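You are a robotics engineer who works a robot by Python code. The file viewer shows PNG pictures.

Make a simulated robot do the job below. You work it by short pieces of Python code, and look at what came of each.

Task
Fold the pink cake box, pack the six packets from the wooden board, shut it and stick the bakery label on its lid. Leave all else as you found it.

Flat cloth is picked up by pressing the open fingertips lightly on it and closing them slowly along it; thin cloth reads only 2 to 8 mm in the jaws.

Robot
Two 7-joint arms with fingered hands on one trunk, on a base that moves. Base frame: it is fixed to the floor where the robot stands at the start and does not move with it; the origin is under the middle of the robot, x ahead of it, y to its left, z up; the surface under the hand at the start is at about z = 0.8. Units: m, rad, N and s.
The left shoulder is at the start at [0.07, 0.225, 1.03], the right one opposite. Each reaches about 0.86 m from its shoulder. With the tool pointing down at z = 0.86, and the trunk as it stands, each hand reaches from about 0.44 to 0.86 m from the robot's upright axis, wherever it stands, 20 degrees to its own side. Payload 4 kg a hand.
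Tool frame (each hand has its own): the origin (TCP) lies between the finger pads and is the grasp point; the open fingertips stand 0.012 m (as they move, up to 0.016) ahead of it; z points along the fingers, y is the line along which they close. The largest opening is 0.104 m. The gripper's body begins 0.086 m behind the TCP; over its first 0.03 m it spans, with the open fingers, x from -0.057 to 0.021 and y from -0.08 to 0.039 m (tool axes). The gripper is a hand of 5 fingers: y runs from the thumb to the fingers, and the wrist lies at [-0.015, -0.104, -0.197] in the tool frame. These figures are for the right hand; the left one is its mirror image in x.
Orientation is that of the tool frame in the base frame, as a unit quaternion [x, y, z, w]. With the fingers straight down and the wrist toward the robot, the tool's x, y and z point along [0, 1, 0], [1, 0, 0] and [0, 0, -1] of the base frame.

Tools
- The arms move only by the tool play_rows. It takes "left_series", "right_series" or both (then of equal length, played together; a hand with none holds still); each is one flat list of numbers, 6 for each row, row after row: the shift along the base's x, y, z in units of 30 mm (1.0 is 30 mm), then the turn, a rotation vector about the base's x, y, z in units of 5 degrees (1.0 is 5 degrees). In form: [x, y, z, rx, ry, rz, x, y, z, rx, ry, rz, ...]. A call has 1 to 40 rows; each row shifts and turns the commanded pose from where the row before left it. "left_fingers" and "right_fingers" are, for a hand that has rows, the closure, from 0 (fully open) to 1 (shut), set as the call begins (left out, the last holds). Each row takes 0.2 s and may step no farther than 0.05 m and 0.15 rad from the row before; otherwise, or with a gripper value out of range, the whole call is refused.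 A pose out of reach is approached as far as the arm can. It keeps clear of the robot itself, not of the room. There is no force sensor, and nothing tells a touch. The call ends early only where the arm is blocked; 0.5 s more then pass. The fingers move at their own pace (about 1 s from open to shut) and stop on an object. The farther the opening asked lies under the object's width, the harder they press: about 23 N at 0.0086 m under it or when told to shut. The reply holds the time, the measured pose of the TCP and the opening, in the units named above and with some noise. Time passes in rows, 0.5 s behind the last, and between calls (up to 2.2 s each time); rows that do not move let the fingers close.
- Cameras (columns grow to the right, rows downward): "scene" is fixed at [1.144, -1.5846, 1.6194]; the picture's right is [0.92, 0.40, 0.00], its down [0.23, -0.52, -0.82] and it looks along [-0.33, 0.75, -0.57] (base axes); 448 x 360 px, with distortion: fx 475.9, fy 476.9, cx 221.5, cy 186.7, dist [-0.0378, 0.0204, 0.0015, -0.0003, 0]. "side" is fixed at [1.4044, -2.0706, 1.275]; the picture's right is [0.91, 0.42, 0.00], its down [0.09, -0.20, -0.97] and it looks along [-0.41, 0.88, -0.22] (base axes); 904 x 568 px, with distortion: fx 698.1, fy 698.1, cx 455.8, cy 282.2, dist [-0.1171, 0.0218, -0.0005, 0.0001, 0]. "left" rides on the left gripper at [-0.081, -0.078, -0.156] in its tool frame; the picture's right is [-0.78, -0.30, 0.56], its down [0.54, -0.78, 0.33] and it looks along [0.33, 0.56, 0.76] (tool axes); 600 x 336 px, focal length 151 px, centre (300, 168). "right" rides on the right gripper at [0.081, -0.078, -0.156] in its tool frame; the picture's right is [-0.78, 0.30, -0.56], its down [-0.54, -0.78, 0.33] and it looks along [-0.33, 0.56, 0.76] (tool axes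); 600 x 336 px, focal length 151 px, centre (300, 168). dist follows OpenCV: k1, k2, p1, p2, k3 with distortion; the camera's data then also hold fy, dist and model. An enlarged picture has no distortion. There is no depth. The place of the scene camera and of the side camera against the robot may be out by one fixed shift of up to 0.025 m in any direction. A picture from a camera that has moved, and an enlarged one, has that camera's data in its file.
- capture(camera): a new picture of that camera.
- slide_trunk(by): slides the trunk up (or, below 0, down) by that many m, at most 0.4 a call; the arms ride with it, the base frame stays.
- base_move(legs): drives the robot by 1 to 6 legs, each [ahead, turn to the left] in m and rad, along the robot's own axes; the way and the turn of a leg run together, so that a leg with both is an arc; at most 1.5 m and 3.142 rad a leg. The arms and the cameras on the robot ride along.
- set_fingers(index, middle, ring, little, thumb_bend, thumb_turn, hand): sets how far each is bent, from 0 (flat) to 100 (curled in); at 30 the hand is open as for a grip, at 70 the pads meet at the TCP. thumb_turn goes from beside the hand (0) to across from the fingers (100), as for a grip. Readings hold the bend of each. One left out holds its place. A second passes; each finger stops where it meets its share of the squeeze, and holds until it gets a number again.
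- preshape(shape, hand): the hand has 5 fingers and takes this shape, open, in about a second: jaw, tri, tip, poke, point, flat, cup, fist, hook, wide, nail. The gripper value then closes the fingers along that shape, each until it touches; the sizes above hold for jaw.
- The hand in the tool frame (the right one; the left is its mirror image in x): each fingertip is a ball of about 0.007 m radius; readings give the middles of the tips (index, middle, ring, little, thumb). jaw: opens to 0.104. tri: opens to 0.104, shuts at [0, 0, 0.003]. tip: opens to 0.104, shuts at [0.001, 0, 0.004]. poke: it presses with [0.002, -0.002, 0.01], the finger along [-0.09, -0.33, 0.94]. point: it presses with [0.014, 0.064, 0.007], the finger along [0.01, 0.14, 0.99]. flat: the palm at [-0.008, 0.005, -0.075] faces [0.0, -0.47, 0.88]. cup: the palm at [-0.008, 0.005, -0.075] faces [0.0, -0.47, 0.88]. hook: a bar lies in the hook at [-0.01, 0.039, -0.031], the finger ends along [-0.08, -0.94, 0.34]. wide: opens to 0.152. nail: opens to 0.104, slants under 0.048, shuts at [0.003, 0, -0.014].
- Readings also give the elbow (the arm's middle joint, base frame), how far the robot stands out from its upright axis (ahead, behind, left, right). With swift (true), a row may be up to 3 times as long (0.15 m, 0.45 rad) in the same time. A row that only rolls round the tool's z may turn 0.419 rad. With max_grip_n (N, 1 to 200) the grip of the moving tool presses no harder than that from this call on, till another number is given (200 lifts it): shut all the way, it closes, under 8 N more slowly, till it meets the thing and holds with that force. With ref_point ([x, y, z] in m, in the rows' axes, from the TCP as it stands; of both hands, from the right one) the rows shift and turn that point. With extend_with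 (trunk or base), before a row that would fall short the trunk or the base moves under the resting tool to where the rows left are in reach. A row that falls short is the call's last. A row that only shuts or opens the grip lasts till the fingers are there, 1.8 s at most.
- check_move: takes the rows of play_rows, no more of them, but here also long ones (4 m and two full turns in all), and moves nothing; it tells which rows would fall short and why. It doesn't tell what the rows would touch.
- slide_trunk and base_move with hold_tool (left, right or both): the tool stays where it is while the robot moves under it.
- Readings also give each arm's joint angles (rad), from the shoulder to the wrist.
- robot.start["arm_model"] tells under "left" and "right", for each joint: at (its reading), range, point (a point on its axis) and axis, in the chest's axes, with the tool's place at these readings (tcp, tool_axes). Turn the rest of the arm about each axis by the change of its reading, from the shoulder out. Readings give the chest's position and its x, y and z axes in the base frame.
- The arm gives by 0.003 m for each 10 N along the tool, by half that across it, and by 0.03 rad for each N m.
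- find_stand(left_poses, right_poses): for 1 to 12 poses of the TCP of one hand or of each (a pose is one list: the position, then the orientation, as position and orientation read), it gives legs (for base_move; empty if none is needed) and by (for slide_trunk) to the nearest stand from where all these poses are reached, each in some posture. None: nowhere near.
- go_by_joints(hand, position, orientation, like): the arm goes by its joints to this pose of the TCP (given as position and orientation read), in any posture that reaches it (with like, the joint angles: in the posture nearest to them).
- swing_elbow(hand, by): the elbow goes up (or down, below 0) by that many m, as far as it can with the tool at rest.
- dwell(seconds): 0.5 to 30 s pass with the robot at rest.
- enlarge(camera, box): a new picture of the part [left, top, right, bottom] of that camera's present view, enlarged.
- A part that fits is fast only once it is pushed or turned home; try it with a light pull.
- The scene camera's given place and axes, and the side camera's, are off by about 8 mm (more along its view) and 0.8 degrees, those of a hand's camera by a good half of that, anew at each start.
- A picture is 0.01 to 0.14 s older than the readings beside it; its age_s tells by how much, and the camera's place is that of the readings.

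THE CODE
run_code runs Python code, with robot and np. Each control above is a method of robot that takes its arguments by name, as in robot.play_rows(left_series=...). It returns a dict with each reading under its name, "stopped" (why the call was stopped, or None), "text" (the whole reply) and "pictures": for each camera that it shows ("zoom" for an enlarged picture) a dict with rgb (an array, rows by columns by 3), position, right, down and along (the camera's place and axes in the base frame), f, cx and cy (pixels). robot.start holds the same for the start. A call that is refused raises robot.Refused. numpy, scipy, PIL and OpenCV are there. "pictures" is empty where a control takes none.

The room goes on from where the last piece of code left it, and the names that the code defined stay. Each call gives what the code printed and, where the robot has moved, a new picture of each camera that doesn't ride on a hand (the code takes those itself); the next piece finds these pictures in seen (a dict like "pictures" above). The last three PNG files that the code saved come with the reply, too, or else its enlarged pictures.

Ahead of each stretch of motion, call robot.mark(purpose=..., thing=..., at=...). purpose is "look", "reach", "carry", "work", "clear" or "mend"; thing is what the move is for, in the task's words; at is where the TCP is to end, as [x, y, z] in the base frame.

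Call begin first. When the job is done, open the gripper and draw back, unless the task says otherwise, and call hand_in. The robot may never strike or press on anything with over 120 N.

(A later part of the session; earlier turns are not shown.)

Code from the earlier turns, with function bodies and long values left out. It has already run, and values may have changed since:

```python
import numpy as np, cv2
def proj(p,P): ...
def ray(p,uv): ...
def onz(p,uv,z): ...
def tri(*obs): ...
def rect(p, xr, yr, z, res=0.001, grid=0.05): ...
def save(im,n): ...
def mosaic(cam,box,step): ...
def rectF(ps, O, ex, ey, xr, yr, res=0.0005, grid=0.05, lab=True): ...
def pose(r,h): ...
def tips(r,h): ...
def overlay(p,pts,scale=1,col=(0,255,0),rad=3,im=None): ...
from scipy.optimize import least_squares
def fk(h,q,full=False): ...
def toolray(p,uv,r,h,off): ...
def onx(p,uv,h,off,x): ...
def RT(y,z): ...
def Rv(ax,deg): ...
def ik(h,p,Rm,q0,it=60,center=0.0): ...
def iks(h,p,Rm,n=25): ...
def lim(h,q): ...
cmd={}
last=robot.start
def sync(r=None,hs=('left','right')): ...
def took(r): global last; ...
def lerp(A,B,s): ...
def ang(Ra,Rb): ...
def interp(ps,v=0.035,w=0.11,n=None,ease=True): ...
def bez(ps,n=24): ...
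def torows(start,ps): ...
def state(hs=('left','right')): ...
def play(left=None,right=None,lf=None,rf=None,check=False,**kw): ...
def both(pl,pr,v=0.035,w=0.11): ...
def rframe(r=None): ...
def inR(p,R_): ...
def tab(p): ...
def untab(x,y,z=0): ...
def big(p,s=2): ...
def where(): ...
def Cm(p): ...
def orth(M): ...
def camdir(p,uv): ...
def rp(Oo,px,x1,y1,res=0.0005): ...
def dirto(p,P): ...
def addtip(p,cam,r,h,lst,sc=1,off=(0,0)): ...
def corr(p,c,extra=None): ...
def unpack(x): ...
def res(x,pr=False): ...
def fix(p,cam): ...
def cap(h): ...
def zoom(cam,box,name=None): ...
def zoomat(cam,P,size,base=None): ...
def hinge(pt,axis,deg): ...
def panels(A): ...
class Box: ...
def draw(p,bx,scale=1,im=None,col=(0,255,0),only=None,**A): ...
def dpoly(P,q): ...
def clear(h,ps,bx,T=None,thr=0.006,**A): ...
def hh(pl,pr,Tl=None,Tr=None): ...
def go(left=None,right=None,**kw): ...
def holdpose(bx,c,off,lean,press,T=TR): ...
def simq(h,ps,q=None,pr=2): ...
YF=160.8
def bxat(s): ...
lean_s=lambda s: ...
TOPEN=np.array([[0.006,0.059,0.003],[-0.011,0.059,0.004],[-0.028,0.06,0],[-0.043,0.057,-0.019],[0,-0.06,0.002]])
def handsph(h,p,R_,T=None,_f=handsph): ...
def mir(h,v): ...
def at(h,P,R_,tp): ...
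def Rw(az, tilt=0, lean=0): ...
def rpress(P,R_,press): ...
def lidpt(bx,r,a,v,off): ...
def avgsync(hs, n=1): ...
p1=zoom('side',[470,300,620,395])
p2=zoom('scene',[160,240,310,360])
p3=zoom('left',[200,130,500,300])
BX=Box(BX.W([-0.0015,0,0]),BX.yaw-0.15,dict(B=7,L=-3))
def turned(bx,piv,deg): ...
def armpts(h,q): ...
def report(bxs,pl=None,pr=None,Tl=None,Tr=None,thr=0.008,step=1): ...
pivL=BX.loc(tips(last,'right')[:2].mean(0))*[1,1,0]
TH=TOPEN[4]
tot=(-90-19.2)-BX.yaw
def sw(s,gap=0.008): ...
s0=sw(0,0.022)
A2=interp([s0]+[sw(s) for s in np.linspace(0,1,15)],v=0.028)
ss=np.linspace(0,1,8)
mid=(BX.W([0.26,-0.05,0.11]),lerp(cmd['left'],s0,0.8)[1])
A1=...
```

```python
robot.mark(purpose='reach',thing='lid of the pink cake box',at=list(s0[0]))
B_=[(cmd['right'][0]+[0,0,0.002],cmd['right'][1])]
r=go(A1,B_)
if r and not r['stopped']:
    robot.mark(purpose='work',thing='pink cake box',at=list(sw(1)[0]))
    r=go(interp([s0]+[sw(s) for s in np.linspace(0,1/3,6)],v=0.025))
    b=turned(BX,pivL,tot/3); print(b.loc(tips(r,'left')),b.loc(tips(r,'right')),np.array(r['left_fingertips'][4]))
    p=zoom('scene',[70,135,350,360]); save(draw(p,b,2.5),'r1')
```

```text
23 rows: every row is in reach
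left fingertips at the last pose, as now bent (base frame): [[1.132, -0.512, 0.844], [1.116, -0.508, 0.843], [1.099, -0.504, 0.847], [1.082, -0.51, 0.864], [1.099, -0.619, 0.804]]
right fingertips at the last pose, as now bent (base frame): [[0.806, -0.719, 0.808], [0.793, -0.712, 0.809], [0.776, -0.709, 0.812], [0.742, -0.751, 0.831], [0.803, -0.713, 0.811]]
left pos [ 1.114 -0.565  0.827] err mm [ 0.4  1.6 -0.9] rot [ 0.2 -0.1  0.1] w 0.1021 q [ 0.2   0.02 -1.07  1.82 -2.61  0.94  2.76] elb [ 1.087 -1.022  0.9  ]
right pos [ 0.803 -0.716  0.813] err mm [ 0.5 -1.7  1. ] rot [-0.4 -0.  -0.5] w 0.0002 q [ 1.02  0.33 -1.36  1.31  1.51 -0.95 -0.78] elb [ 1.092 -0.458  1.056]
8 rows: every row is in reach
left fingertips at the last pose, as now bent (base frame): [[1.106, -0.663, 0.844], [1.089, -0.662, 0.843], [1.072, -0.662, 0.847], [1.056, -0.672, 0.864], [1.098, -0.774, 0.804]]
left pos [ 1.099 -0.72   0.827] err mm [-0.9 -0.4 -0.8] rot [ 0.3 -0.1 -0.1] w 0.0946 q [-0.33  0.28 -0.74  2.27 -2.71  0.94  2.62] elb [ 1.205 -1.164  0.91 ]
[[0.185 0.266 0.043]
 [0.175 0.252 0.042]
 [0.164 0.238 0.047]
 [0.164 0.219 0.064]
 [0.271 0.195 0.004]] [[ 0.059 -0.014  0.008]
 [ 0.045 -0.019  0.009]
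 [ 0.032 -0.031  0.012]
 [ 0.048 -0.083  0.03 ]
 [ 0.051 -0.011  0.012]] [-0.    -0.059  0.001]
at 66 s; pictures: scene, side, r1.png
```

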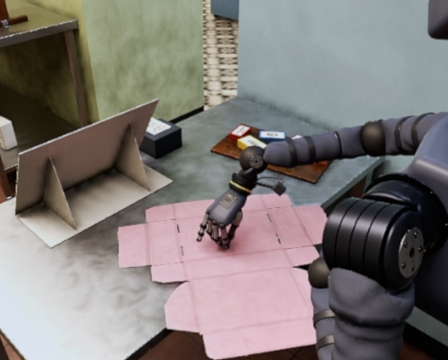

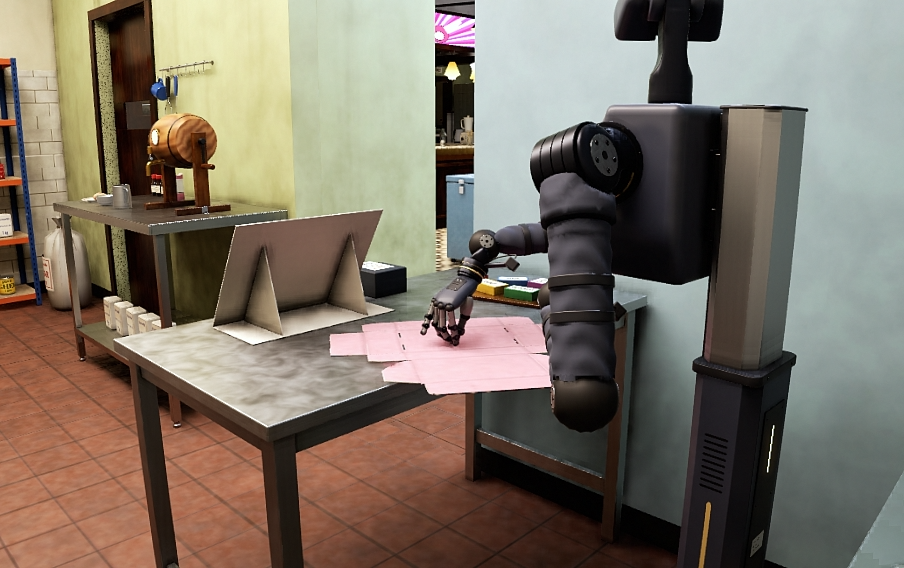

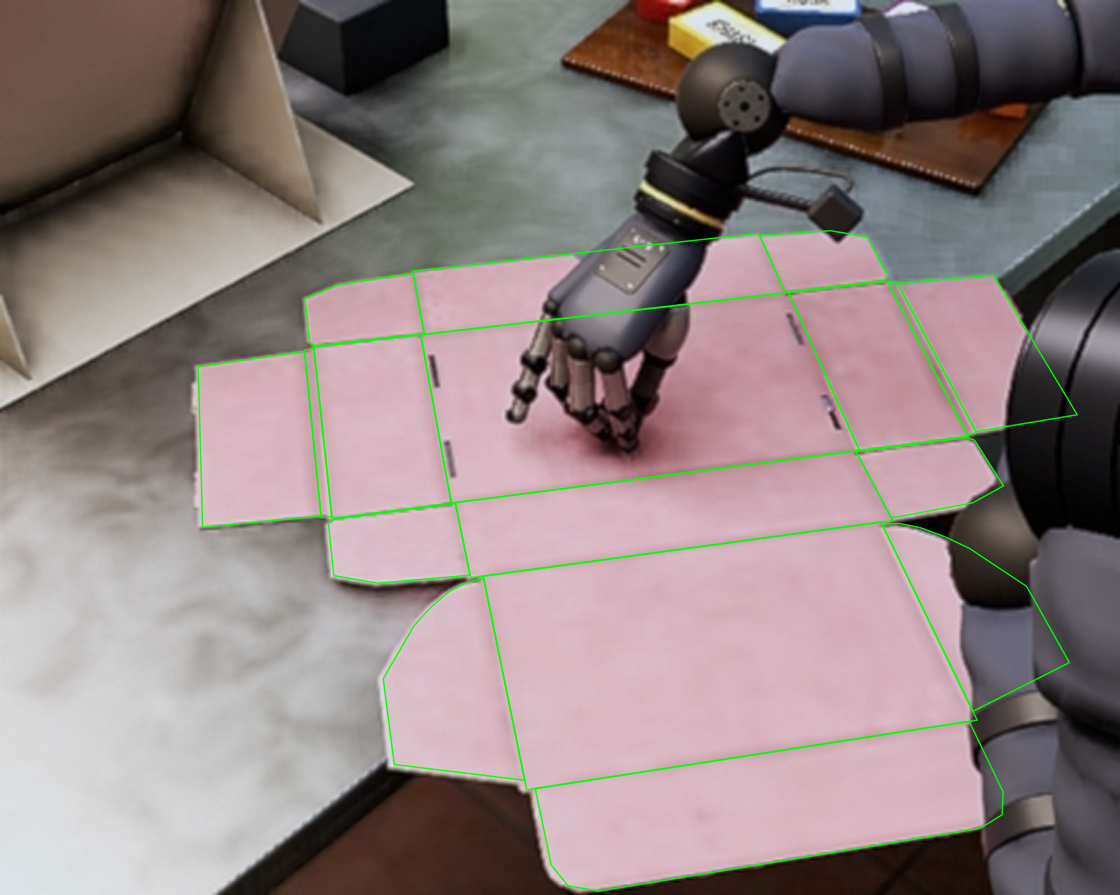

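```python
print(last['left_bend'],np.array(last['left_fingertips']))
r=go(interp([cmd['left']]+[sw(s) for s in np.linspace(1/3,1,10)],v=0.028))
b=turned(BX,pivL,tot); print(b.loc(tips(r,'left')),b.loc(tips(r,'right')),last['left_bend'],tab(b.o))
p=zoom('scene',[20,135,300,360]); save(draw(p,b,2.5),'r1')
```

```text
[30.0, 30.0, 30.0, 30.0, 37.0, 96.0] [[-0.007  0.059  0.003]
 [ 0.011  0.058  0.004]
 [ 0.028  0.06  -0.   ]
 [ 0.043  0.056 -0.021]
 [-0.    -0.059  0.001]]
12 rows: every row is in reach
left fingertips at the last pose, as now bent (base frame): [[0.882, -0.89, 0.844], [0.866, -0.897, 0.843], [0.851, -0.904, 0.847], [0.842, -0.919, 0.864], [0.924, -0.993, 0.804]]
left pos [ 0.902 -0.942  0.825] err mm [-0.5  1.8 -2.6] rot [ 0.3 -0.   0. ] w 0.0941 q [-0.62  0.74  0.02  2.25 -2.04  0.59  2.54] elb [ 1.182 -1.312  1.009]
[[0.187 0.121 0.042]
 [0.199 0.108 0.04 ]
 [0.211 0.096 0.045]
 [0.23  0.093 0.062]
 [0.267 0.192 0.003]] [[ 0.054 -0.008  0.007]
 [ 0.05  -0.022  0.008]
 [ 0.053 -0.04   0.011]
 [ 0.104 -0.057  0.03 ]
 [ 0.049 -0.013  0.011]] [30.0, 30.0, 30.0, 30.0, 37.0, 97.0] [ 1.006 -0.362]
at 70 s; pictures: scene, side, r1.png
```

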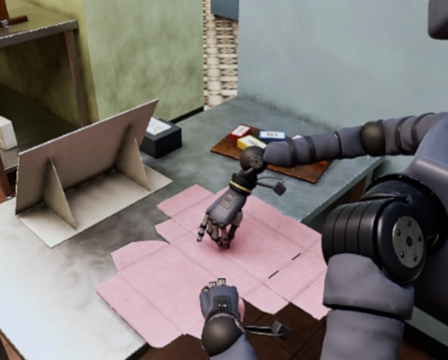

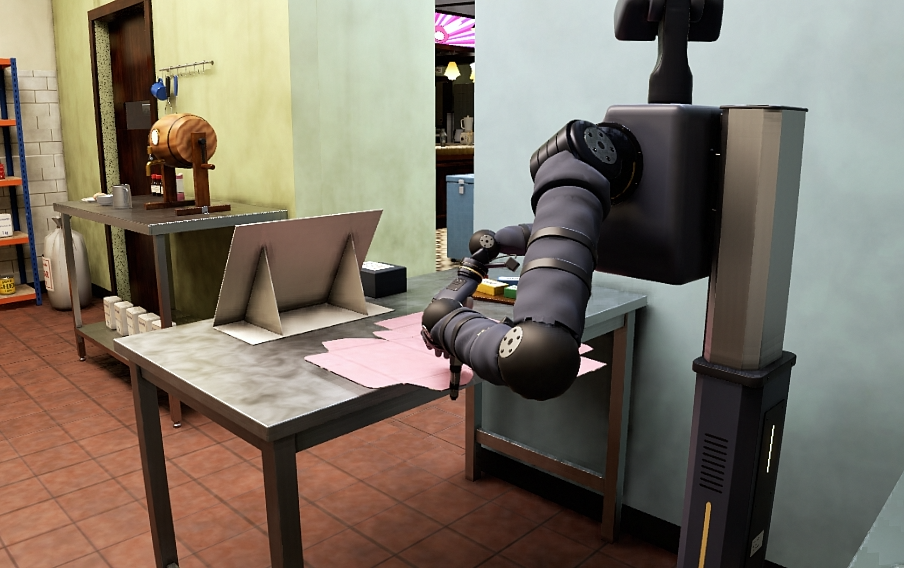

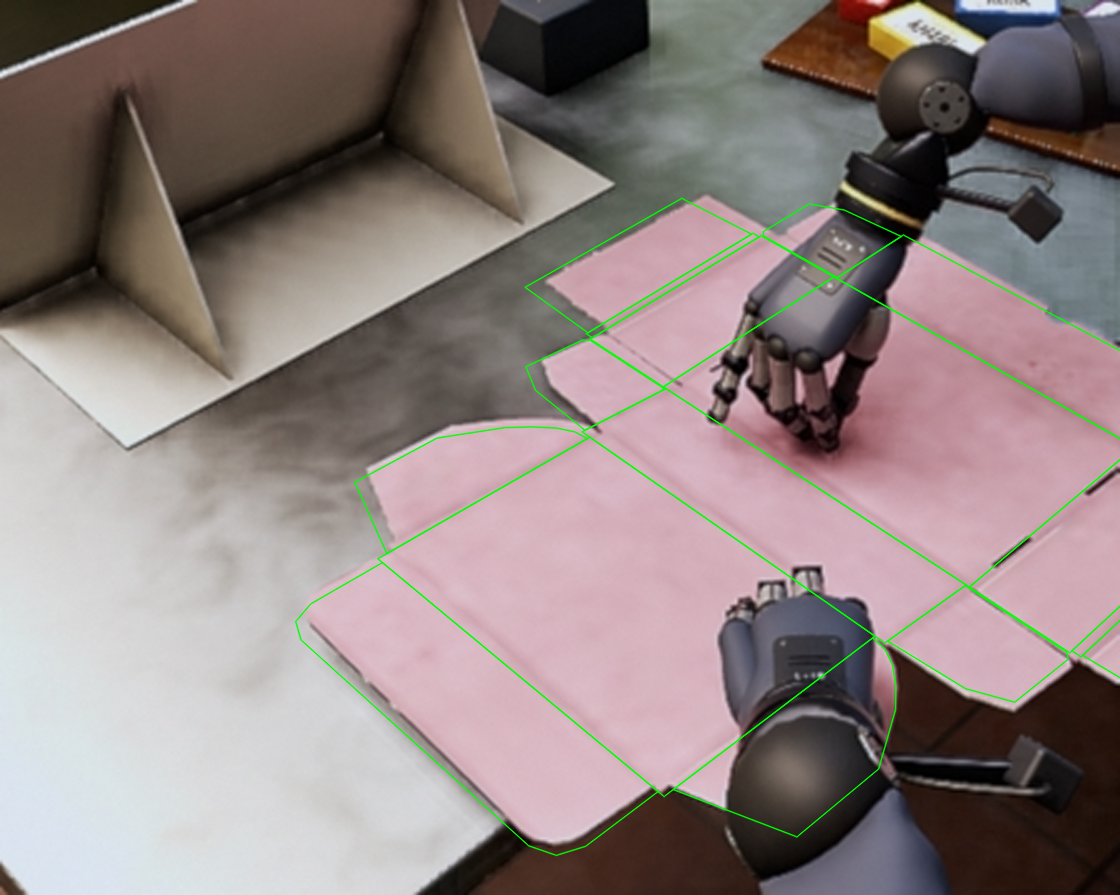

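```python
FLAT=panels({})
def mpt(bx,n,uv,A=None):
    q=(bx.polys(**(A or {})))[n]; f=FLAT[n][:,:2]; M=np.linalg.lstsq(np.c_[f,np.ones(len(f))],q,rcond=None)[0]; return np.r_[uv,1]@M
def fit(bx,obs,free=(),posefree=True,show=True,zfree=False):
    def mk(x):
        b=Box(bx.o+([x[0],x[1],0] if posefree else 0),bx.yaw+(x[2] if posefree else 0),{**bx.A,**dict(zip(free,x[3:]))}); return b
    def f(x):
        b=mk(x); o=[]
        for p,sc,px,n,uv in obs:
            O_,d=ray(p,(np.array(px,float)-(sc-1)/2)/sc); o+=list(np.cross(mpt(b,n,uv)-O_,d)*1000)
        return np.r_[o,x[:2]*10,x[2]*0.01,(x[3:]-x0[3:])*0.003]
    x0=np.r_[0,0,0,[bx.A.get(k,0) for k in free]].astype(float)
    s=least_squares(f,x0,x_scale=np.r_[.001,.001,1,np.ones(len(free))],loss='soft_l1'); b=mk(s.x)
    if show: print('box',tab(b.o),'yaw',round(b.yaw+19.2,1),{k:round(float(b.A[k]),1) for k in free},'res',np.linalg.norm(s.fun[:3*len(obs)].reshape(-1,3),axis=1).round(1))
    return b
pS=p
BX=fit(b,[(pS,2.5,(545,282),'I2',(.078,-.285)),(pS,2.5,(704,195),'I2',(-.078,-.285)),(pS,2.5,(365,470),'W2',(.294,-.188)),(pS,2.5,(455,424),'W2',(.231,-.188)),(pS,2.5,(1015,710),'eB1',(.1405,.209)),(pS,2.5,(1013,553),'base',(.0446,.1266)),(pS,2.5,(660,790),'L',(.3245,.1225)),(pS,2.5,(681,384),'base',(.085,-.131))],('B',))
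save(draw(pS,BX,2.5),'r1')
```

```text
box [ 1.015 -0.358] yaw -92.0 {'B': 7.5} res [0.4 1.3 1.4 3.6 1.2 0.7 0.1 1.1]
at 70 s; pictures: r1.png
```

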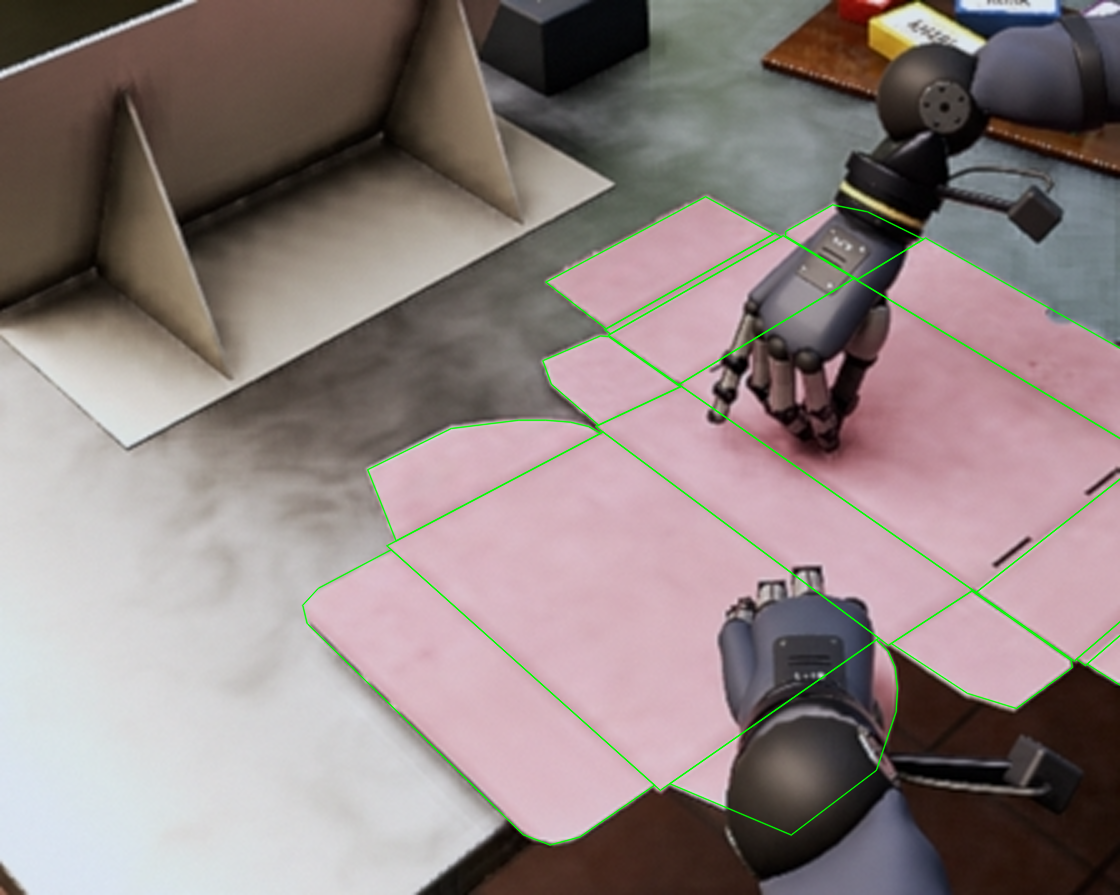

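```python
TSHUT=np.array([[0.006,0.003,0.004],[-0.010,0.002,0.003],[-0.027,0.003,0],[-0.043,0.056,-0.018],[-0.001,-0.004,0.001]])
def mind(h,ps,bx,names,T,**A):
    P,r,lab=handsph(h,*ps,T); pq=bx.polys(**A); return min((dpoly(P,pq[n])-r).min() for n in names)
def touch(h,ps,nrm,bx,names,T,gap=0.0,**A):
    # slide the hand along nrm (pointing away from the panel) till it just touches
    p=ps[0]+nrm*0.06
    for i in range(30):
        d=mind(h,(p,ps[1]),bx,names,T,**A)-gap
        if abs(d)<1e-4: break
        p=p-nrm*d
    return (p,ps[1])
def stand(h,P,R_,T,press):
    # fingertips' middle over P, lowest point pressed into the card's top
    c=np.mean(T[[0,1,4]],0); p,_=at(h,P,R_,c); S_,r,_=handsph(h,p,R_,T); return (p+[0,0,0.8023-press-(S_[:,2]-r).min()],R_)
Rr2=Rw(262,38); hold2=lambda pr: stand('right',BX.W([0.003,0.005,0]),Rr2,TSHUT,pr)
Rl2=Rv([0,0,1],YF-2-35)@RT([0,1,0],[1,0,0.17])
def lb(a,gap=0.0,rad=0.115):
    n=BX.R@np.array([np.sin(np.radians(a)),0,-np.cos(np.radians(a))])
    R_=Rv(BX.R@[0,-1,0],max(0,a-75)*0.6)@Rl2
    return touch('left',at('left',lidpt(BX,rad,a,0.098,0),R_,TSHUT[0]),n,BX,['B','L','W1','eB1'],TSHUT,gap,B=a,L=0)
for a in (7,20,45,70,90,105,120,130): print(a,clear('left',lb(a),BX,TSHUT,B=a,L=0),clear('right',hold2(0),BX,TSHUT,0.01,B=a,L=0),hh(lb(a),hold2(0),TSHUT,TSHUT))
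li=lb(7,0.014); lo=(li[0]+BX.R@[0.03,0.125,-0.005],Rl2)
c0=cmd['left']; c1=(c0[0]+BX.R@[0,0.05,0.01],lerp(c0,lo,0.15)[1]); c2=(lo[0]+BX.R@[0.04,0.04,0.03],lerp(c0,lo,0.8)[1])
A1=interp(bez([c0,c1,c2,(lo[0]+BX.R@[0.0,0.01,-0.01],Rl2),li],30))
report(BX,A1,Tl=TOPEN,thr=0.012); simq('left',A1,pr=3); r=play(A1,check=True)
```

```text
7 {'L:f0': 3, 'L:f0tip': 0, 'W1:f0': 6} {'base:thtip': 0, 'base:f1tip': 2, 'base:f2tip': 5, 'base:f0tip': 2, 'table:thtip': 2} (196, 'thtip', 'f0tip')
20 {'L:thtip': 5, 'L:f0tip': 0} {'base:thtip': 0, 'base:f1tip': 2, 'base:f2tip': 5, 'base:f0tip': 2, 'table:thtip': 2} (192, 'f1tip', 'f0tip')
45 {'L:thtip': 2, 'L:f0tip': 0} {'base:thtip': 0, 'base:f1tip': 2, 'base:f2tip': 5, 'base:f0tip': 2, 'table:thtip': 2} (173, 'f2tip', 'f0tip')
70 {'L:thtip': 0, 'L:f1tip': 6, 'L:f0tip': 2, 'W1:thtip': 5} {'base:thtip': 0, 'base:f1tip': 2, 'base:f2tip': 5, 'base:f0tip': 2, 'table:thtip': 2} (146, 'f2tip', 'f0')
90 {'L:thtip': 0, 'L:f1tip': 4, 'L:f0tip': 3, 'W1:thtip': 5} {'base:thtip': 0, 'base:f1tip': 2, 'base:f2tip': 5, 'base:f0tip': 2, 'table:thtip': 2} (122, 'f2tip', 'f0')
105 {'L:thtip': 0, 'L:f1tip': 3, 'L:f2tip': 5, 'L:f0tip': 4, 'W1:thtip': 5, 'W1:th': 6} {'base:thtip': 0, 'base:f1tip': 2, 'base:f2tip': 5, 'base:f0tip': 2, 'table:thtip': 2} (103, 'f1tip', 'f0')
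120 {'B:f2tip': 5, 'L:thtip': 0, 'L:f1tip': 2, 'L:th': 6, 'L:f2tip': 2, 'L:f0tip': 5, 'W1:thtip': 5, 'W1:th': 6} {'base:thtip': 0, 'base:f1tip': 2, 'base:f2tip': 5, 'base:f0tip': 2, 'table:thtip': 2} (83, 'f0tip', 'f0')
130 {'B:f2tip': 4, 'L:thtip': 0, 'L:f1tip': 2, 'L:th': 6, 'L:f2tip': 1, 'L:f0tip': 6, 'W1:thtip': 5, 'W1:th': 5} {'base:thtip': 0, 'base:f1tip': 2, 'base:f2tip': 5, 'base:f0tip': 2, 'B:f3tip': 0, 'L:f3tip': -4, 'L:f3': 3, 'L:f1': 8, 'table:thtip': 2} (72, 'f0tip', 'f0')
0 LR 155  l(lim 0.26) W1:thtip=9 W1:th=10 r 
1 LR 166  l(lim 0.27)  r 
2 LR 177  l(lim 0.30)  r 
3 LR 185  l(lim 0.32)  r 
4 LR 193  l(lim 0.30)  r 
5 LR 201  l(lim 0.29)  r 
6 LR 209  l(lim 0.28)  r 
7 LR 216  l(lim 0.28)  r 
8 LR 224  l(lim 0.28) W1:f3tip=4 W1:f2tip=8 W1:f3=7 r 
9 LR 231  l(lim 0.28) W1:f3tip=-3 W1:f2tip=2 W1:f2=11 W1:f3=4 r 
10 LR 237  l(lim 0.29) W1:f3tip=-5 W1:f1tip=7 W1:f2tip=-4 W1:f2=3 W1:f3=7 r 
11 LR 244  l(lim 0.30) W1:f3tip=4 W1:f1tip=2 W1:f2tip=-8 W1:f2=-3 W1:f1=11 r 
12 LR 249  l(lim 0.31) W1:f1tip=-4 W1:f2tip=-3 W1:f2=0 W1:f0tip=11 W1:f1=3 r 
13 LR 254  l(lim 0.32) W1:f1tip=-8 W1:f2tip=6 W1:f0=9 W1:f2=7 W1:f0tip=5 W1:f1=-4 r 
14 LR 257  l(lim 0.33) W1:f1tip=-2 W1:f0=4 W1:f0tip=-2 W1:f1=-2 r 
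15 LR 258  l(lim 0.35) W1:f1tip=6 W1:f0=-1 W1:f0tip=-9 W1:f1=6 r 
16 LR 258  l(lim 0.38) W1:f0=0 W1:f0tip=-1 r 
17 LR 253  l(lim 0.41) W1:f0=8 W1:f0tip=7 r 
18 LR 240  l(lim 0.42)  r 
19 LR 210  l(lim 0.39)  r 
20 LR 177  l(lim 0.38) table:f1tip=10 r 
21 LR 161  l(lim 0.39) table:f1tip=-6 r 
0 [-0.63  0.48  0.17  2.26 -1.96  0.81  2.35] 0.0 0.26 elb [-0.085  0.381  0.973] wr [0.223 0.336 0.973] 0.311
3 [-0.78  0.4   0.26  2.18 -1.53  0.69  2.11] 0.0 0.33 elb [-0.129  0.359  0.993] wr [0.176 0.358 0.935] 0.332
6 [-0.89  0.48  0.18  2.06 -0.86  0.55  1.69] 0.0 0.26 elb [-0.144  0.38   1.022] wr [0.137 0.366 0.891] 0.365
9 [-0.9   0.45  0.1   1.92 -0.37  0.64  1.42] 0.0 0.25 elb [-0.151  0.37   1.021] wr [0.105 0.358 0.845] 0.4
12 [-0.87  0.46 -0.06  1.79  0.06  0.76  1.22] 0.0 0.28 elb [-0.143  0.371  1.014] wr [0.081 0.335 0.802] 0.433
15 [-0.76  0.53 -0.32  1.67  0.52  0.93  1.06] 0.0 0.39 elb [-0.114  0.385  0.998] wr [0.072 0.296 0.766] 0.46
18 [-0.54  0.51 -0.58  1.57  0.88  1.07  1.01] 0.0 0.61 elb [-0.067  0.377  0.961] wr [0.102 0.238 0.74 ] 0.482
21 [-0.33  0.43 -0.65  1.51  1.04  0.99  0.96] 0.0 0.82 elb [-0.014  0.353  0.928] wr [0.181 0.201 0.739] 0.495
22 rows: every row is in reach
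left fingertips at the last pose, as now bent (base frame): [[0.811, -0.926, 0.792], [0.809, -0.923, 0.776], [0.809, -0.925, 0.758], [0.821, -0.936, 0.74], [0.906, -0.863, 0.786]]
at 72 s; pictures: scene, side
```

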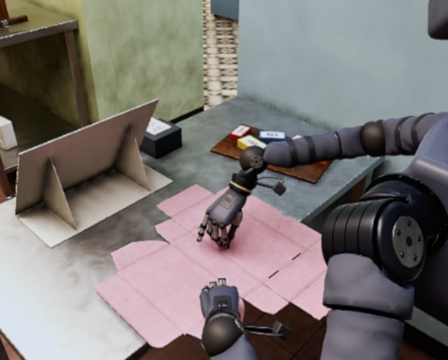

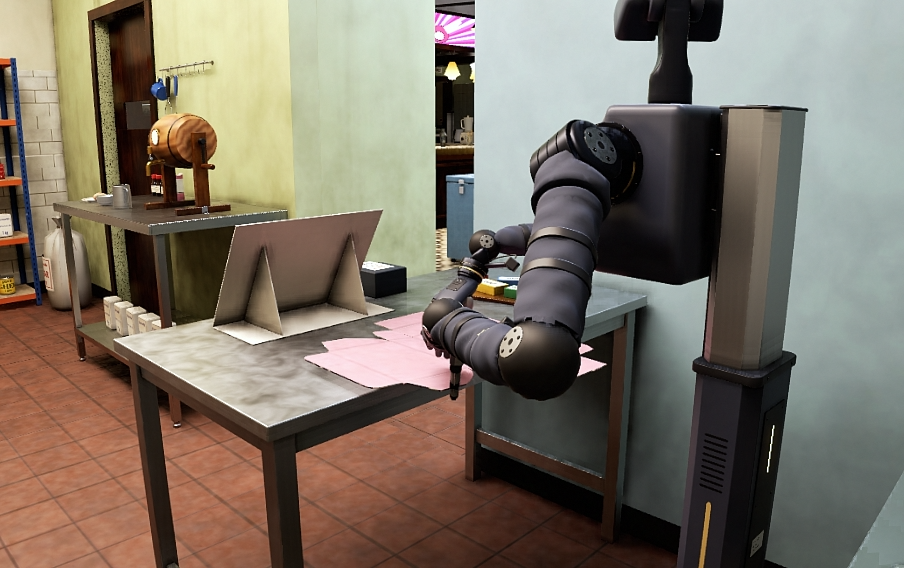

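```python
c1=(c0[0]+BX.R@[0,0.07,0.01],lerp(c0,lo,0.15)[1]); c2=(lo[0]+BX.R@[0.04,0.07,0.03],lerp(c0,lo,0.8)[1])
A1=interp(bez([c0,c1,c2,(lo[0]+BX.R@[0.0,0.04,-0.02],Rl2),li],30))
report(BX,A1,Tl=TSHUT,thr=0.012)
r0=cmd['right']; B1=interp(bez([r0,(r0[0]+[0,0,0.03],lerp(r0,hold2(0),0.2)[1]),hold2(-0.03),hold2(-0.006)]),n=len(A1)-5)+interp([hold2(-0.006),hold2(0.003)],n=3,ease=False)
report(BX,None,B1,Tr=TSHUT,thr=0.004,step=3); r=play(A1,B1,check=True)
```

```text
0 LR 172  l(lim 0.25) W1:thtip=1 W1:f1tip=1 W1:f2tip=3 W1:f0tip=2 r 
1 LR 188  l(lim 0.26) W1:thtip=2 W1:f1tip=1 W1:f2tip=1 W1:f0tip=3 r 
2 LR 202  l(lim 0.29) W1:thtip=4 W1:f1tip=0 W1:f2tip=-1 W1:f0tip=6 r 
3 LR 216  l(lim 0.27) W1:f1tip=3 W1:f2tip=-4 W1:f0tip=12 r 
4 LR 228  l(lim 0.25) W1:f1tip=10 W1:f2tip=1 r 
5 LR 241  l(lim 0.24) W1:f2tip=5 W1:f2=10 r 
6 LR 252  l(lim 0.23)  r 
7 LR 263  l(lim 0.23) W1:f3tip=9 W1:f3=12 r 
8 LR 273  l(lim 0.23) W1:f3tip=1 W1:f3=11 r 
9 LR 283  l(lim 0.23) W1:f3tip=-2 r 
10 LR 289  l(lim 0.24) W1:f3tip=7 r 
11 LR 292  l(lim 0.25)  r 
12 LR 293  l(lim 0.26)  r 
13 LR 293  l(lim 0.28)  r 
14 LR 292  l(lim 0.29)  r 
15 LR 287  l(lim 0.32)  r 
16 LR 279  l(lim 0.35)  r 
17 LR 263  l(lim 0.40)  r 
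18 LR 236  l(lim 0.41)  r 
19 LR 206  l(lim 0.40)  r 
20 LR 177  l(lim 0.40)  r 
21 LR 163  l(lim 0.40) table:f3tip=9 r 
0 LR 151  l W1:thtip=-2 W1:th=2 r(lim 0.74) base:f1tip=4 base:f0tip=3
3 LR 164  l W1:thtip=-2 W1:th=2 r(lim 0.80) 
6 LR 175  l W1:thtip=-2 W1:th=2 r(lim 0.85) 
9 LR 182  l W1:thtip=-2 W1:th=2 r(lim 0.88) 
12 LR 189  l W1:thtip=-2 W1:th=2 r(lim 0.88) 
15 LR 197  l W1:thtip=-2 W1:th=2 r(lim 0.85) 
18 LR 199  l W1:thtip=-2 W1:th=2 r(lim 0.80) base:thtip=0 base:f1tip=2 base:f0tip=2 table:thtip=2
19 LR 199  l W1:thtip=-2 W1:th=2 r(lim 0.79) base:thtip=-3 base:f1tip=-1 base:f2tip=2 base:f0tip=-1 table:thtip=-1
22 rows: every row is in reach
left fingertips at the last pose, as now bent (base frame): [[0.811, -0.926, 0.792], [0.809, -0.923, 0.775], [0.809, -0.924, 0.758], [0.821, -0.936, 0.74], [0.911, -0.861, 0.786]]
right fingertips at the last pose, as now bent (base frame): [[0.848, -0.682, 0.808], [0.836, -0.673, 0.807], [0.821, -0.666, 0.811], [0.793, -0.684, 0.858], [0.846, -0.675, 0.808]]
at 74 s; pictures: scene, side
```

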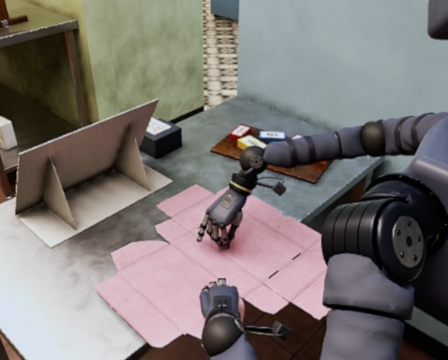

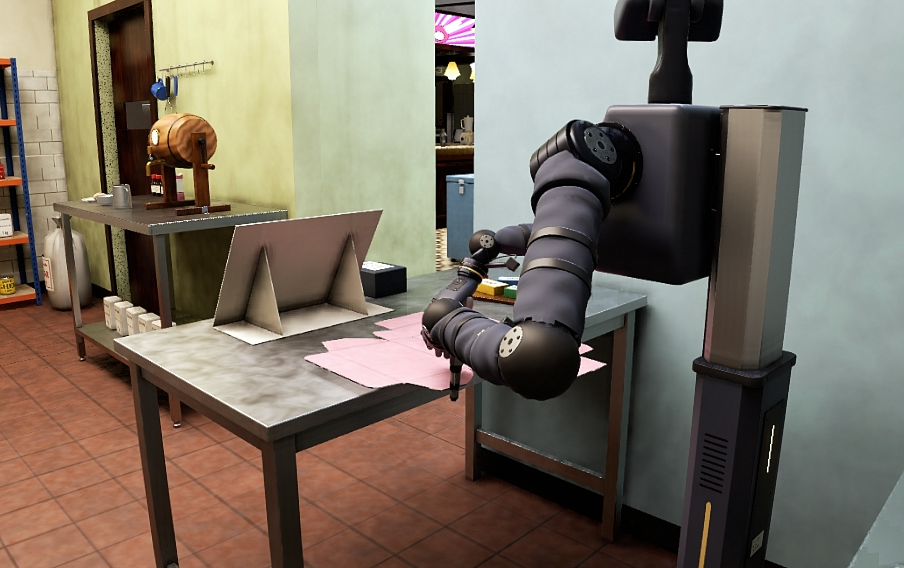

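```python
robot.mark(purpose='reach',thing='back wall of the pink cake box',at=list(li[0]))
cb=(c0[0]+BX.R@[0.005,0.075,0.012],lerp(c0,lo,0.12)[1])
A0=interp([c0,cb],n=3,ease=False)
A1=interp(bez([cb,(cb[0]+BX.R@[0.0,0.035,-0.01],lerp(c0,lo,0.4)[1]),c2,(lo[0]+BX.R@[0.0,0.04,-0.02],Rl2),li],30))
B1=interp(bez([r0,(r0[0]+[0,0,0.03],lerp(r0,hold2(0),0.2)[1]),hold2(-0.03),hold2(-0.006)]),n=len(A1)-6)+interp([hold2(-0.006),hold2(0.003)],n=3,ease=False)
print([clear('left',a,BX,TOPEN,0.008) for a in A0+A1[:7]],[clear('left',a,BX,TSHUT,0.008) for a in A1])
r=go(A0)
r=go(A1,B1,lf=1.0); print(np.array(r['left_fingertips']),BX.loc(tips(r,'left')),BX.loc(tips(r,'right')))
p=zoom('scene',[60,135,340,360]); save(draw(p,BX,2.5),'r1')
```

```text
[{}, {}, {}, {}, {}, {}, {}, {}, {}, {}] [{}, {}, {}, {}, {}, {}, {}, {}, {}, {}, {}, {}, {}, {}, {}, {}, {}, {}, {}, {}]
3 rows: every row is in reach
left fingertips at the last pose, as now bent (base frame): [[0.942, -0.928, 0.864], [0.928, -0.937, 0.86], [0.914, -0.947, 0.861], [0.905, -0.966, 0.874], [1.001, -1.017, 0.81]]
left pos [ 0.967 -0.975  0.84 ] err mm [-3.3  0.9 -0.2] rot [0.2 0.1 0.3] w 0.0962 q [-1.02  0.72  0.18  2.3  -1.39  0.35  2.  ] elb [ 1.251 -1.339  1.077]
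20 rows: every row is in reach
left fingertips at the last pose, as now bent (base frame): [[0.811, -0.926, 0.792], [0.809, -0.923, 0.775], [0.809, -0.925, 0.758], [0.821, -0.936, 0.74], [0.911, -0.861, 0.786]]
right fingertips at the last pose, as now bent (base frame): [[0.849, -0.682, 0.808], [0.836, -0.673, 0.808], [0.821, -0.665, 0.811], [0.794, -0.684, 0.858], [0.846, -0.674, 0.808]]
left pos [ 0.863 -0.894  0.785] err mm [ 0.4  1.6 -1.6] rot [-0.1 -0.  -0.1] w 0.0 q [-0.48  0.1  -0.19  1.5   0.39  0.74  1.35] elb [ 1.265 -1.137  0.922]
right pos [ 0.848 -0.676  0.812] err mm [ 1.1 -1.2  2.4] rot [-0.5 -0.1 -0. ] w 0.0002 q [ 0.53  0.53 -0.89  1.35  2.14 -0.87 -1.6 ] elb [ 1.222 -0.439  0.975]
[[-0.007  0.003  0.004]
 [ 0.012  0.002  0.003]
 [ 0.027  0.004  0.001]
 [ 0.042  0.004 -0.012]
 [ 0.001  0.001  0.   ]] [[ 0.2    0.098 -0.008]
 [ 0.199  0.097 -0.028]
 [ 0.2    0.096 -0.043]
 [ 0.206  0.104 -0.06 ]
 [ 0.2    0.101 -0.017]] [[ 0.01   0.014  0.01 ]
 [ 0.005 -0.003  0.01 ]
 [ 0.002 -0.019  0.012]
 [ 0.03  -0.038  0.059]
 [ 0.002  0.008  0.011]]
at 81 s; pictures: scene, side, r1.png
```

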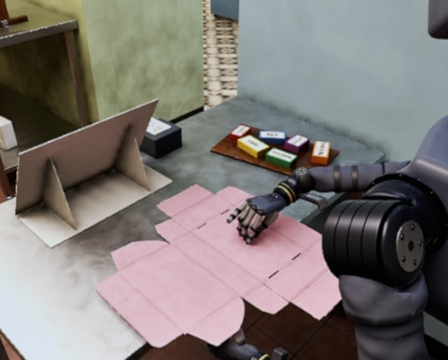

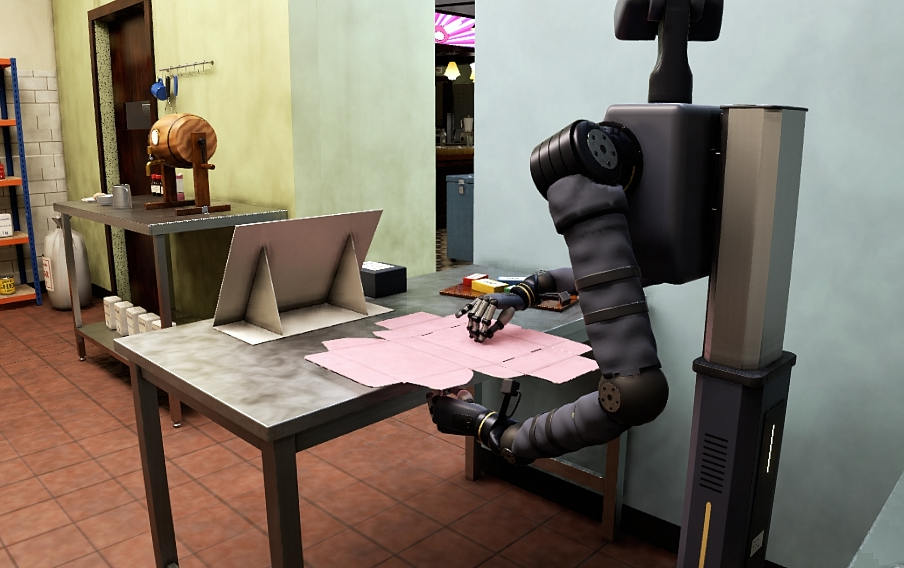

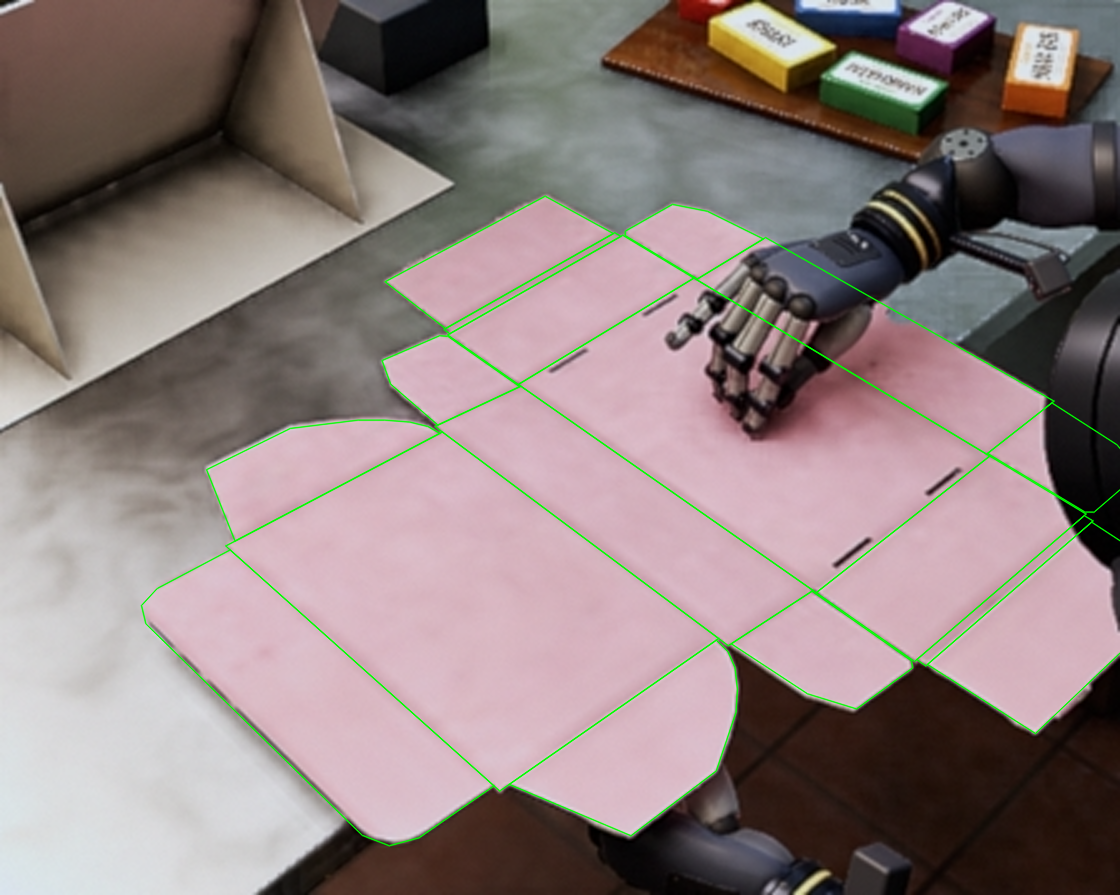

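```python
TSL=np.array(last['left_fingertips'])*[-1,1,1]; TSHUT_R=TSHUT.copy(); TSHUT=TSL.copy()
robot.mark(purpose='work',thing='back wall of the pink cake box',at=list(lb(108)[0]))
A1=interp([cmd['left']]+[lb(a) for a in np.linspace(8,108,21)],v=0.02)
r=go(A1)
pS=zoom('scene',[100,50,380,320]); save(draw(pS,BX,2.5,B=108,L=0),'r1')
pD=zoom('side',[330,170,630,400]); save(draw(pD,BX,1,B=108,L=0),'r2')
```

```text
12 rows: every row is in reach
left fingertips at the last pose, as now bent (base frame): [[0.91, -0.76, 0.911], [0.907, -0.764, 0.893], [0.904, -0.77, 0.879], [0.906, -0.784, 0.865], [0.912, -0.763, 0.903]]
left pos [ 0.913 -0.764  0.906] err mm [-1.5 -0.1  0.4] rot [ 0.2 -0.1 -0.1] w 0.0 q [-0.61 -0.1  -0.41  1.93  0.53  0.46  0.49] elb [ 1.326 -1.08   0.941]
at 84 s; pictures: scene, side, r1.png, r2.png
```

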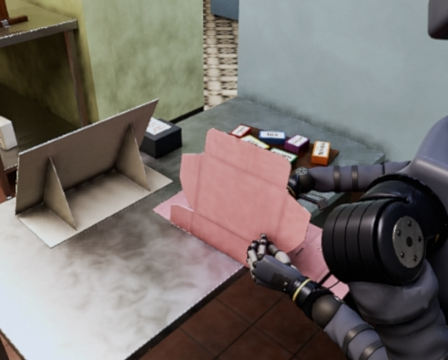

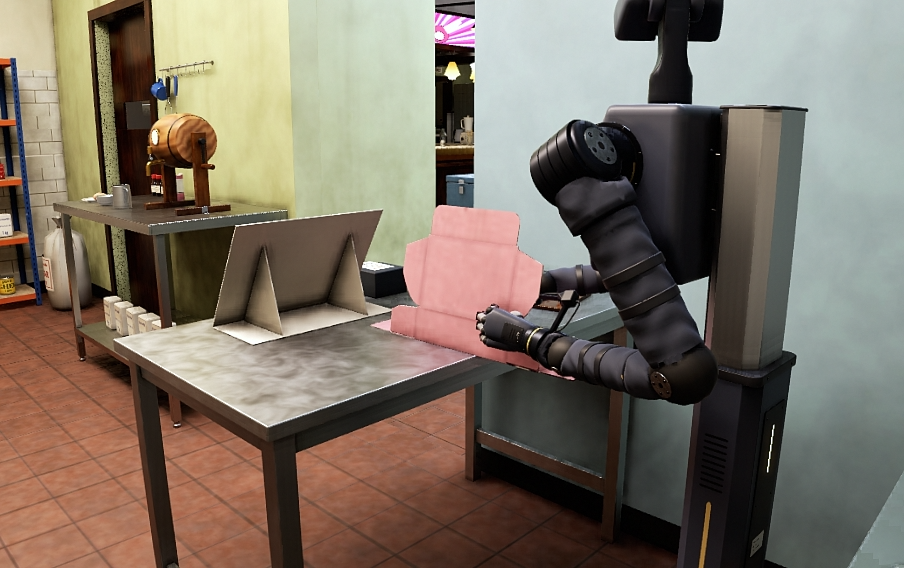

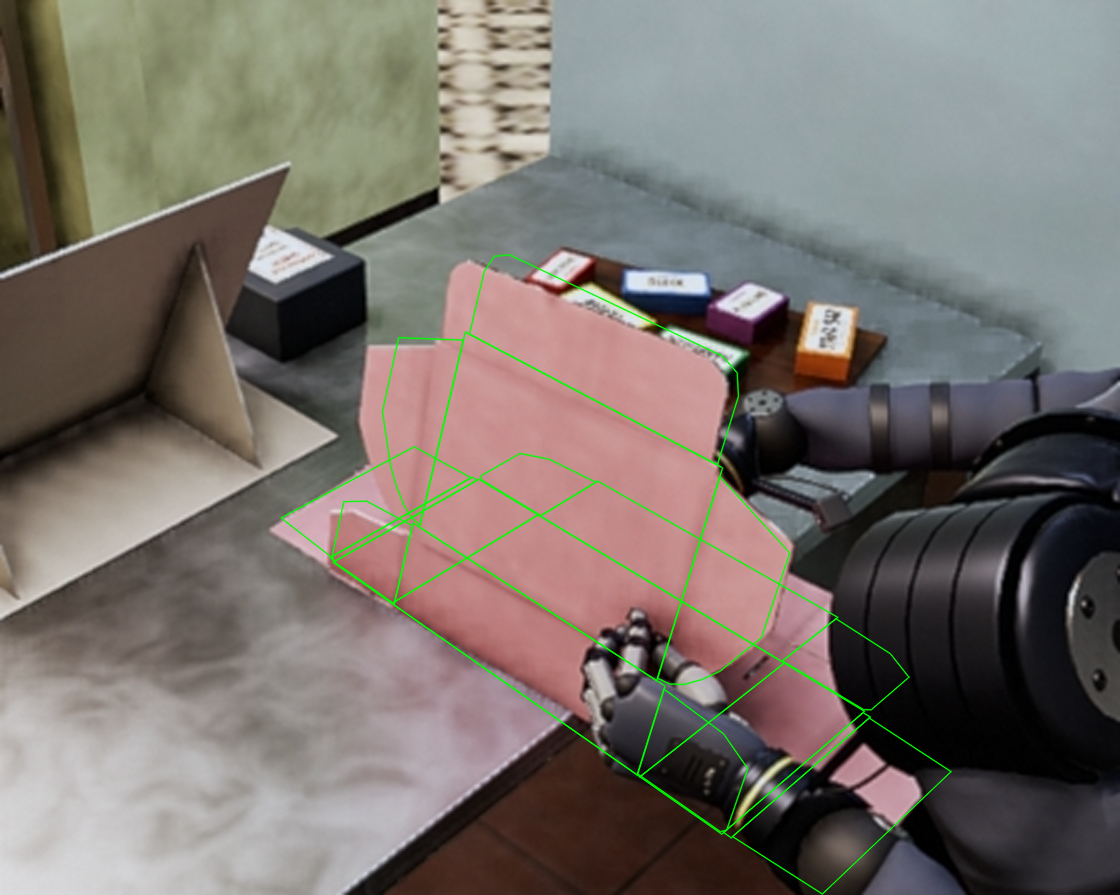

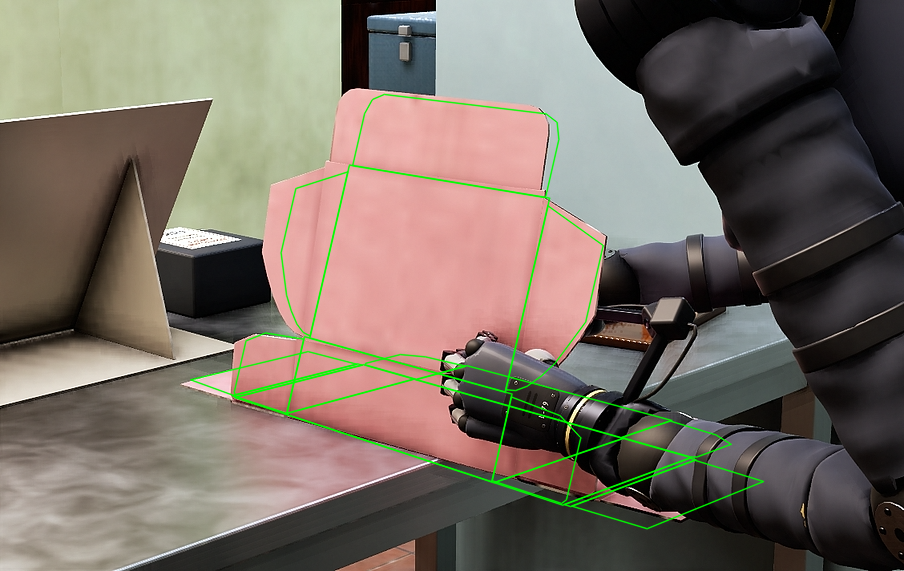

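```python
b=Box(BX.o,BX.yaw,{**BX.A,'B':104,'L':0})
b=fit(b,[(pS,2.5,(271,530),'I2',(.078,-.285)),(pS,2.5,(366,346),'W2',(.294,-.188)),(pS,2.5,(793,548),'W1',(.294,.188)),(pS,2.5,(331,513),'eB2',(.1405,-.209)),(pS,2.5,(331,566),'eB2',(.090,-.209)),(pS,2.5,(720,457),'L',(.3245,.1225)),
 (pD,1,(182,384),'I2',(.078,-.285)),(pD,1,(271,184),'W2',(.294,-.188)),(pD,1,(606,236),'W1',(.294,.188)),(pD,1,(326,161),'L',(.3245,-.1225)),(pD,1,(546,190),'L',(.3245,.1225)),(pD,1,(234,343),'eB2',(.1405,-.209))],('B','L'))
save(draw(pS,b,2.5),'r1'); save(draw(cap('right'),b,2),'r2'); print(b.loc(tips(last,'left')),b.loc(tips(last,'right'))); state()
```

```text
box [ 1.014 -0.346] yaw -86.5 {'B': 96.5, 'L': 5.6} res [0.7 1.9 2.4 0.4 2.2 4.8 0.  1.8 0.9 0.5 0.7 0.4]
[[0.078 0.094 0.111]
 [0.084 0.087 0.095]
 [0.09  0.088 0.08 ]
 [0.102 0.093 0.066]
 [0.08  0.094 0.101]] [[ 0.022  0.013  0.01 ]
 [ 0.015 -0.003  0.01 ]
 [ 0.011 -0.019  0.012]
 [ 0.037 -0.04   0.059]
 [ 0.013  0.008  0.01 ]]
left pos [ 0.913 -0.764  0.906] err mm [-1.5 -0.1  0.4] rot [ 0.2 -0.1 -0.1] w 0.0 q [-0.61 -0.1  -0.41  1.93  0.53  0.46  0.49] elb [ 1.326 -1.08   0.941]
right pos [ 0.848 -0.676  0.812] err mm [ 1.  -1.   2.2] rot [-0.5 -0.1 -0. ] w 0.0002 q [ 0.53  0.53 -0.89  1.35  2.14 -0.87 -1.6 ] elb [ 1.226 -0.438  0.974]
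at 86 s; pictures: r1.png, r2.png
```

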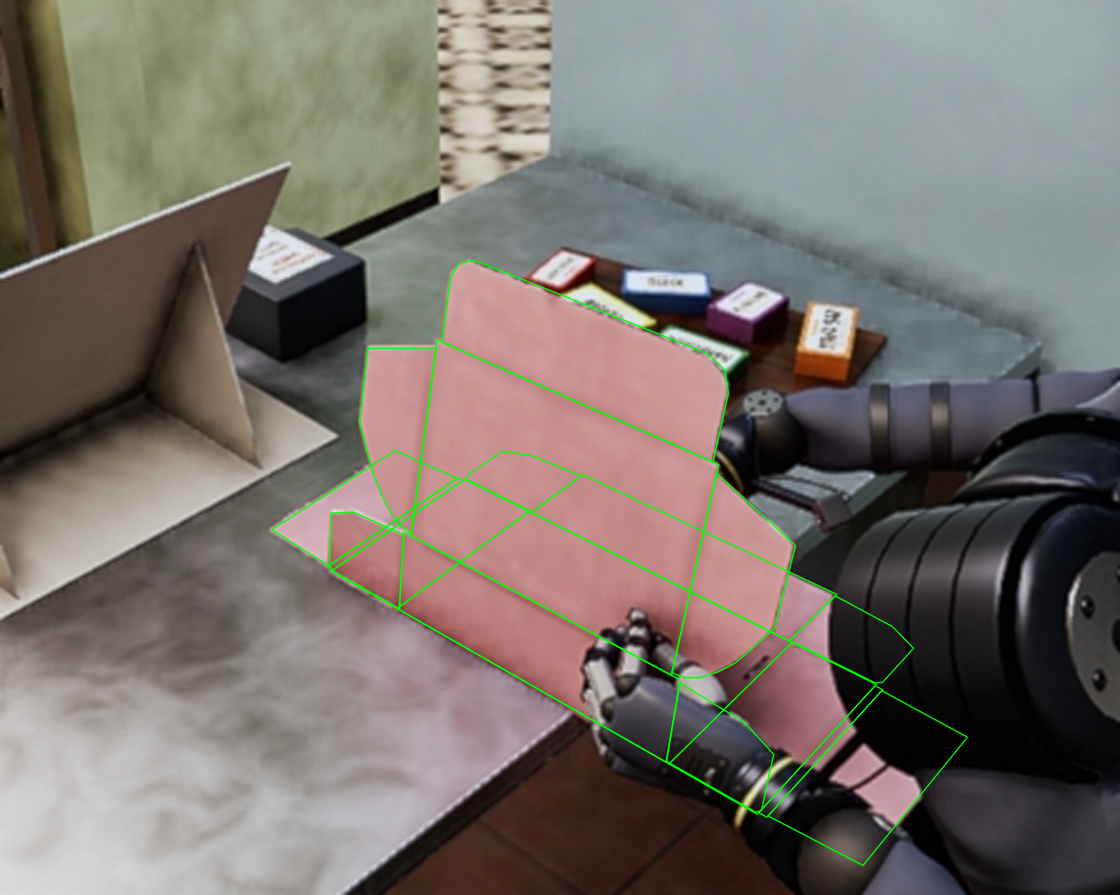

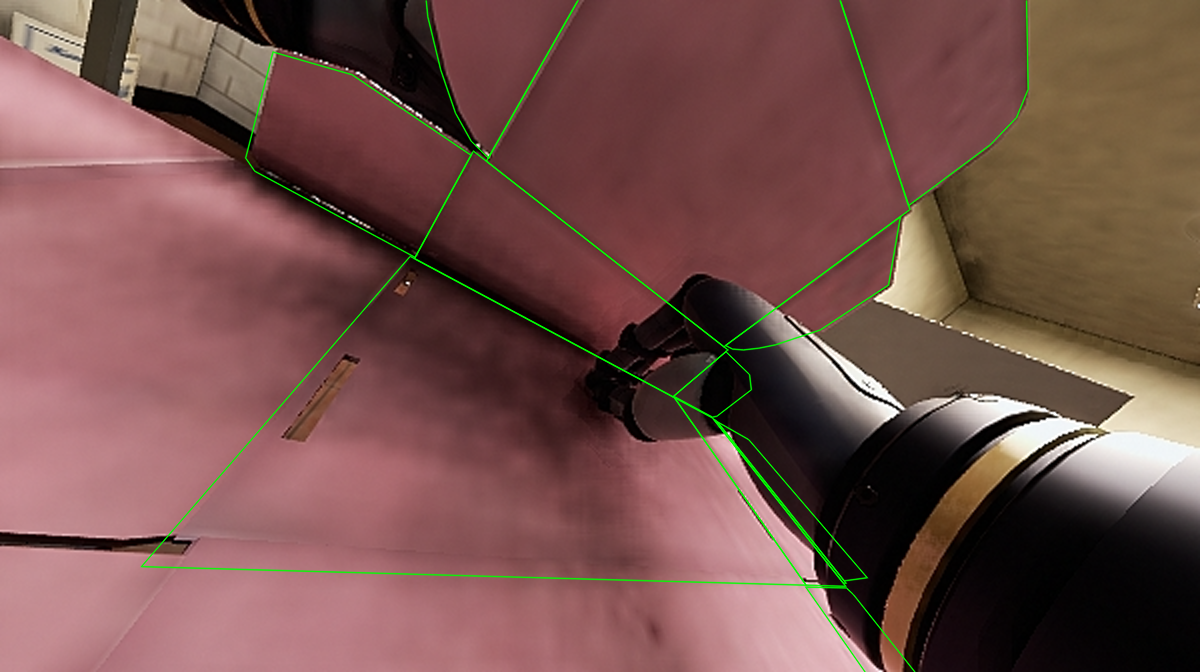

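```python
BX=b
p=zoom('side',[365,290,515,385]); save(draw(p,BX,1.4),'r1')
p=zoom('right',[230,130,390,220]); save(overlay(p,tips(last,'right'),im=draw(p,BX,2),scale=2),'r2')
p=zoom('left',[150,60,450,336]); save(draw(p,BX,2),'r3')
```

```text
at 86 s; pictures: r1.png, r2.png, r3.png
```

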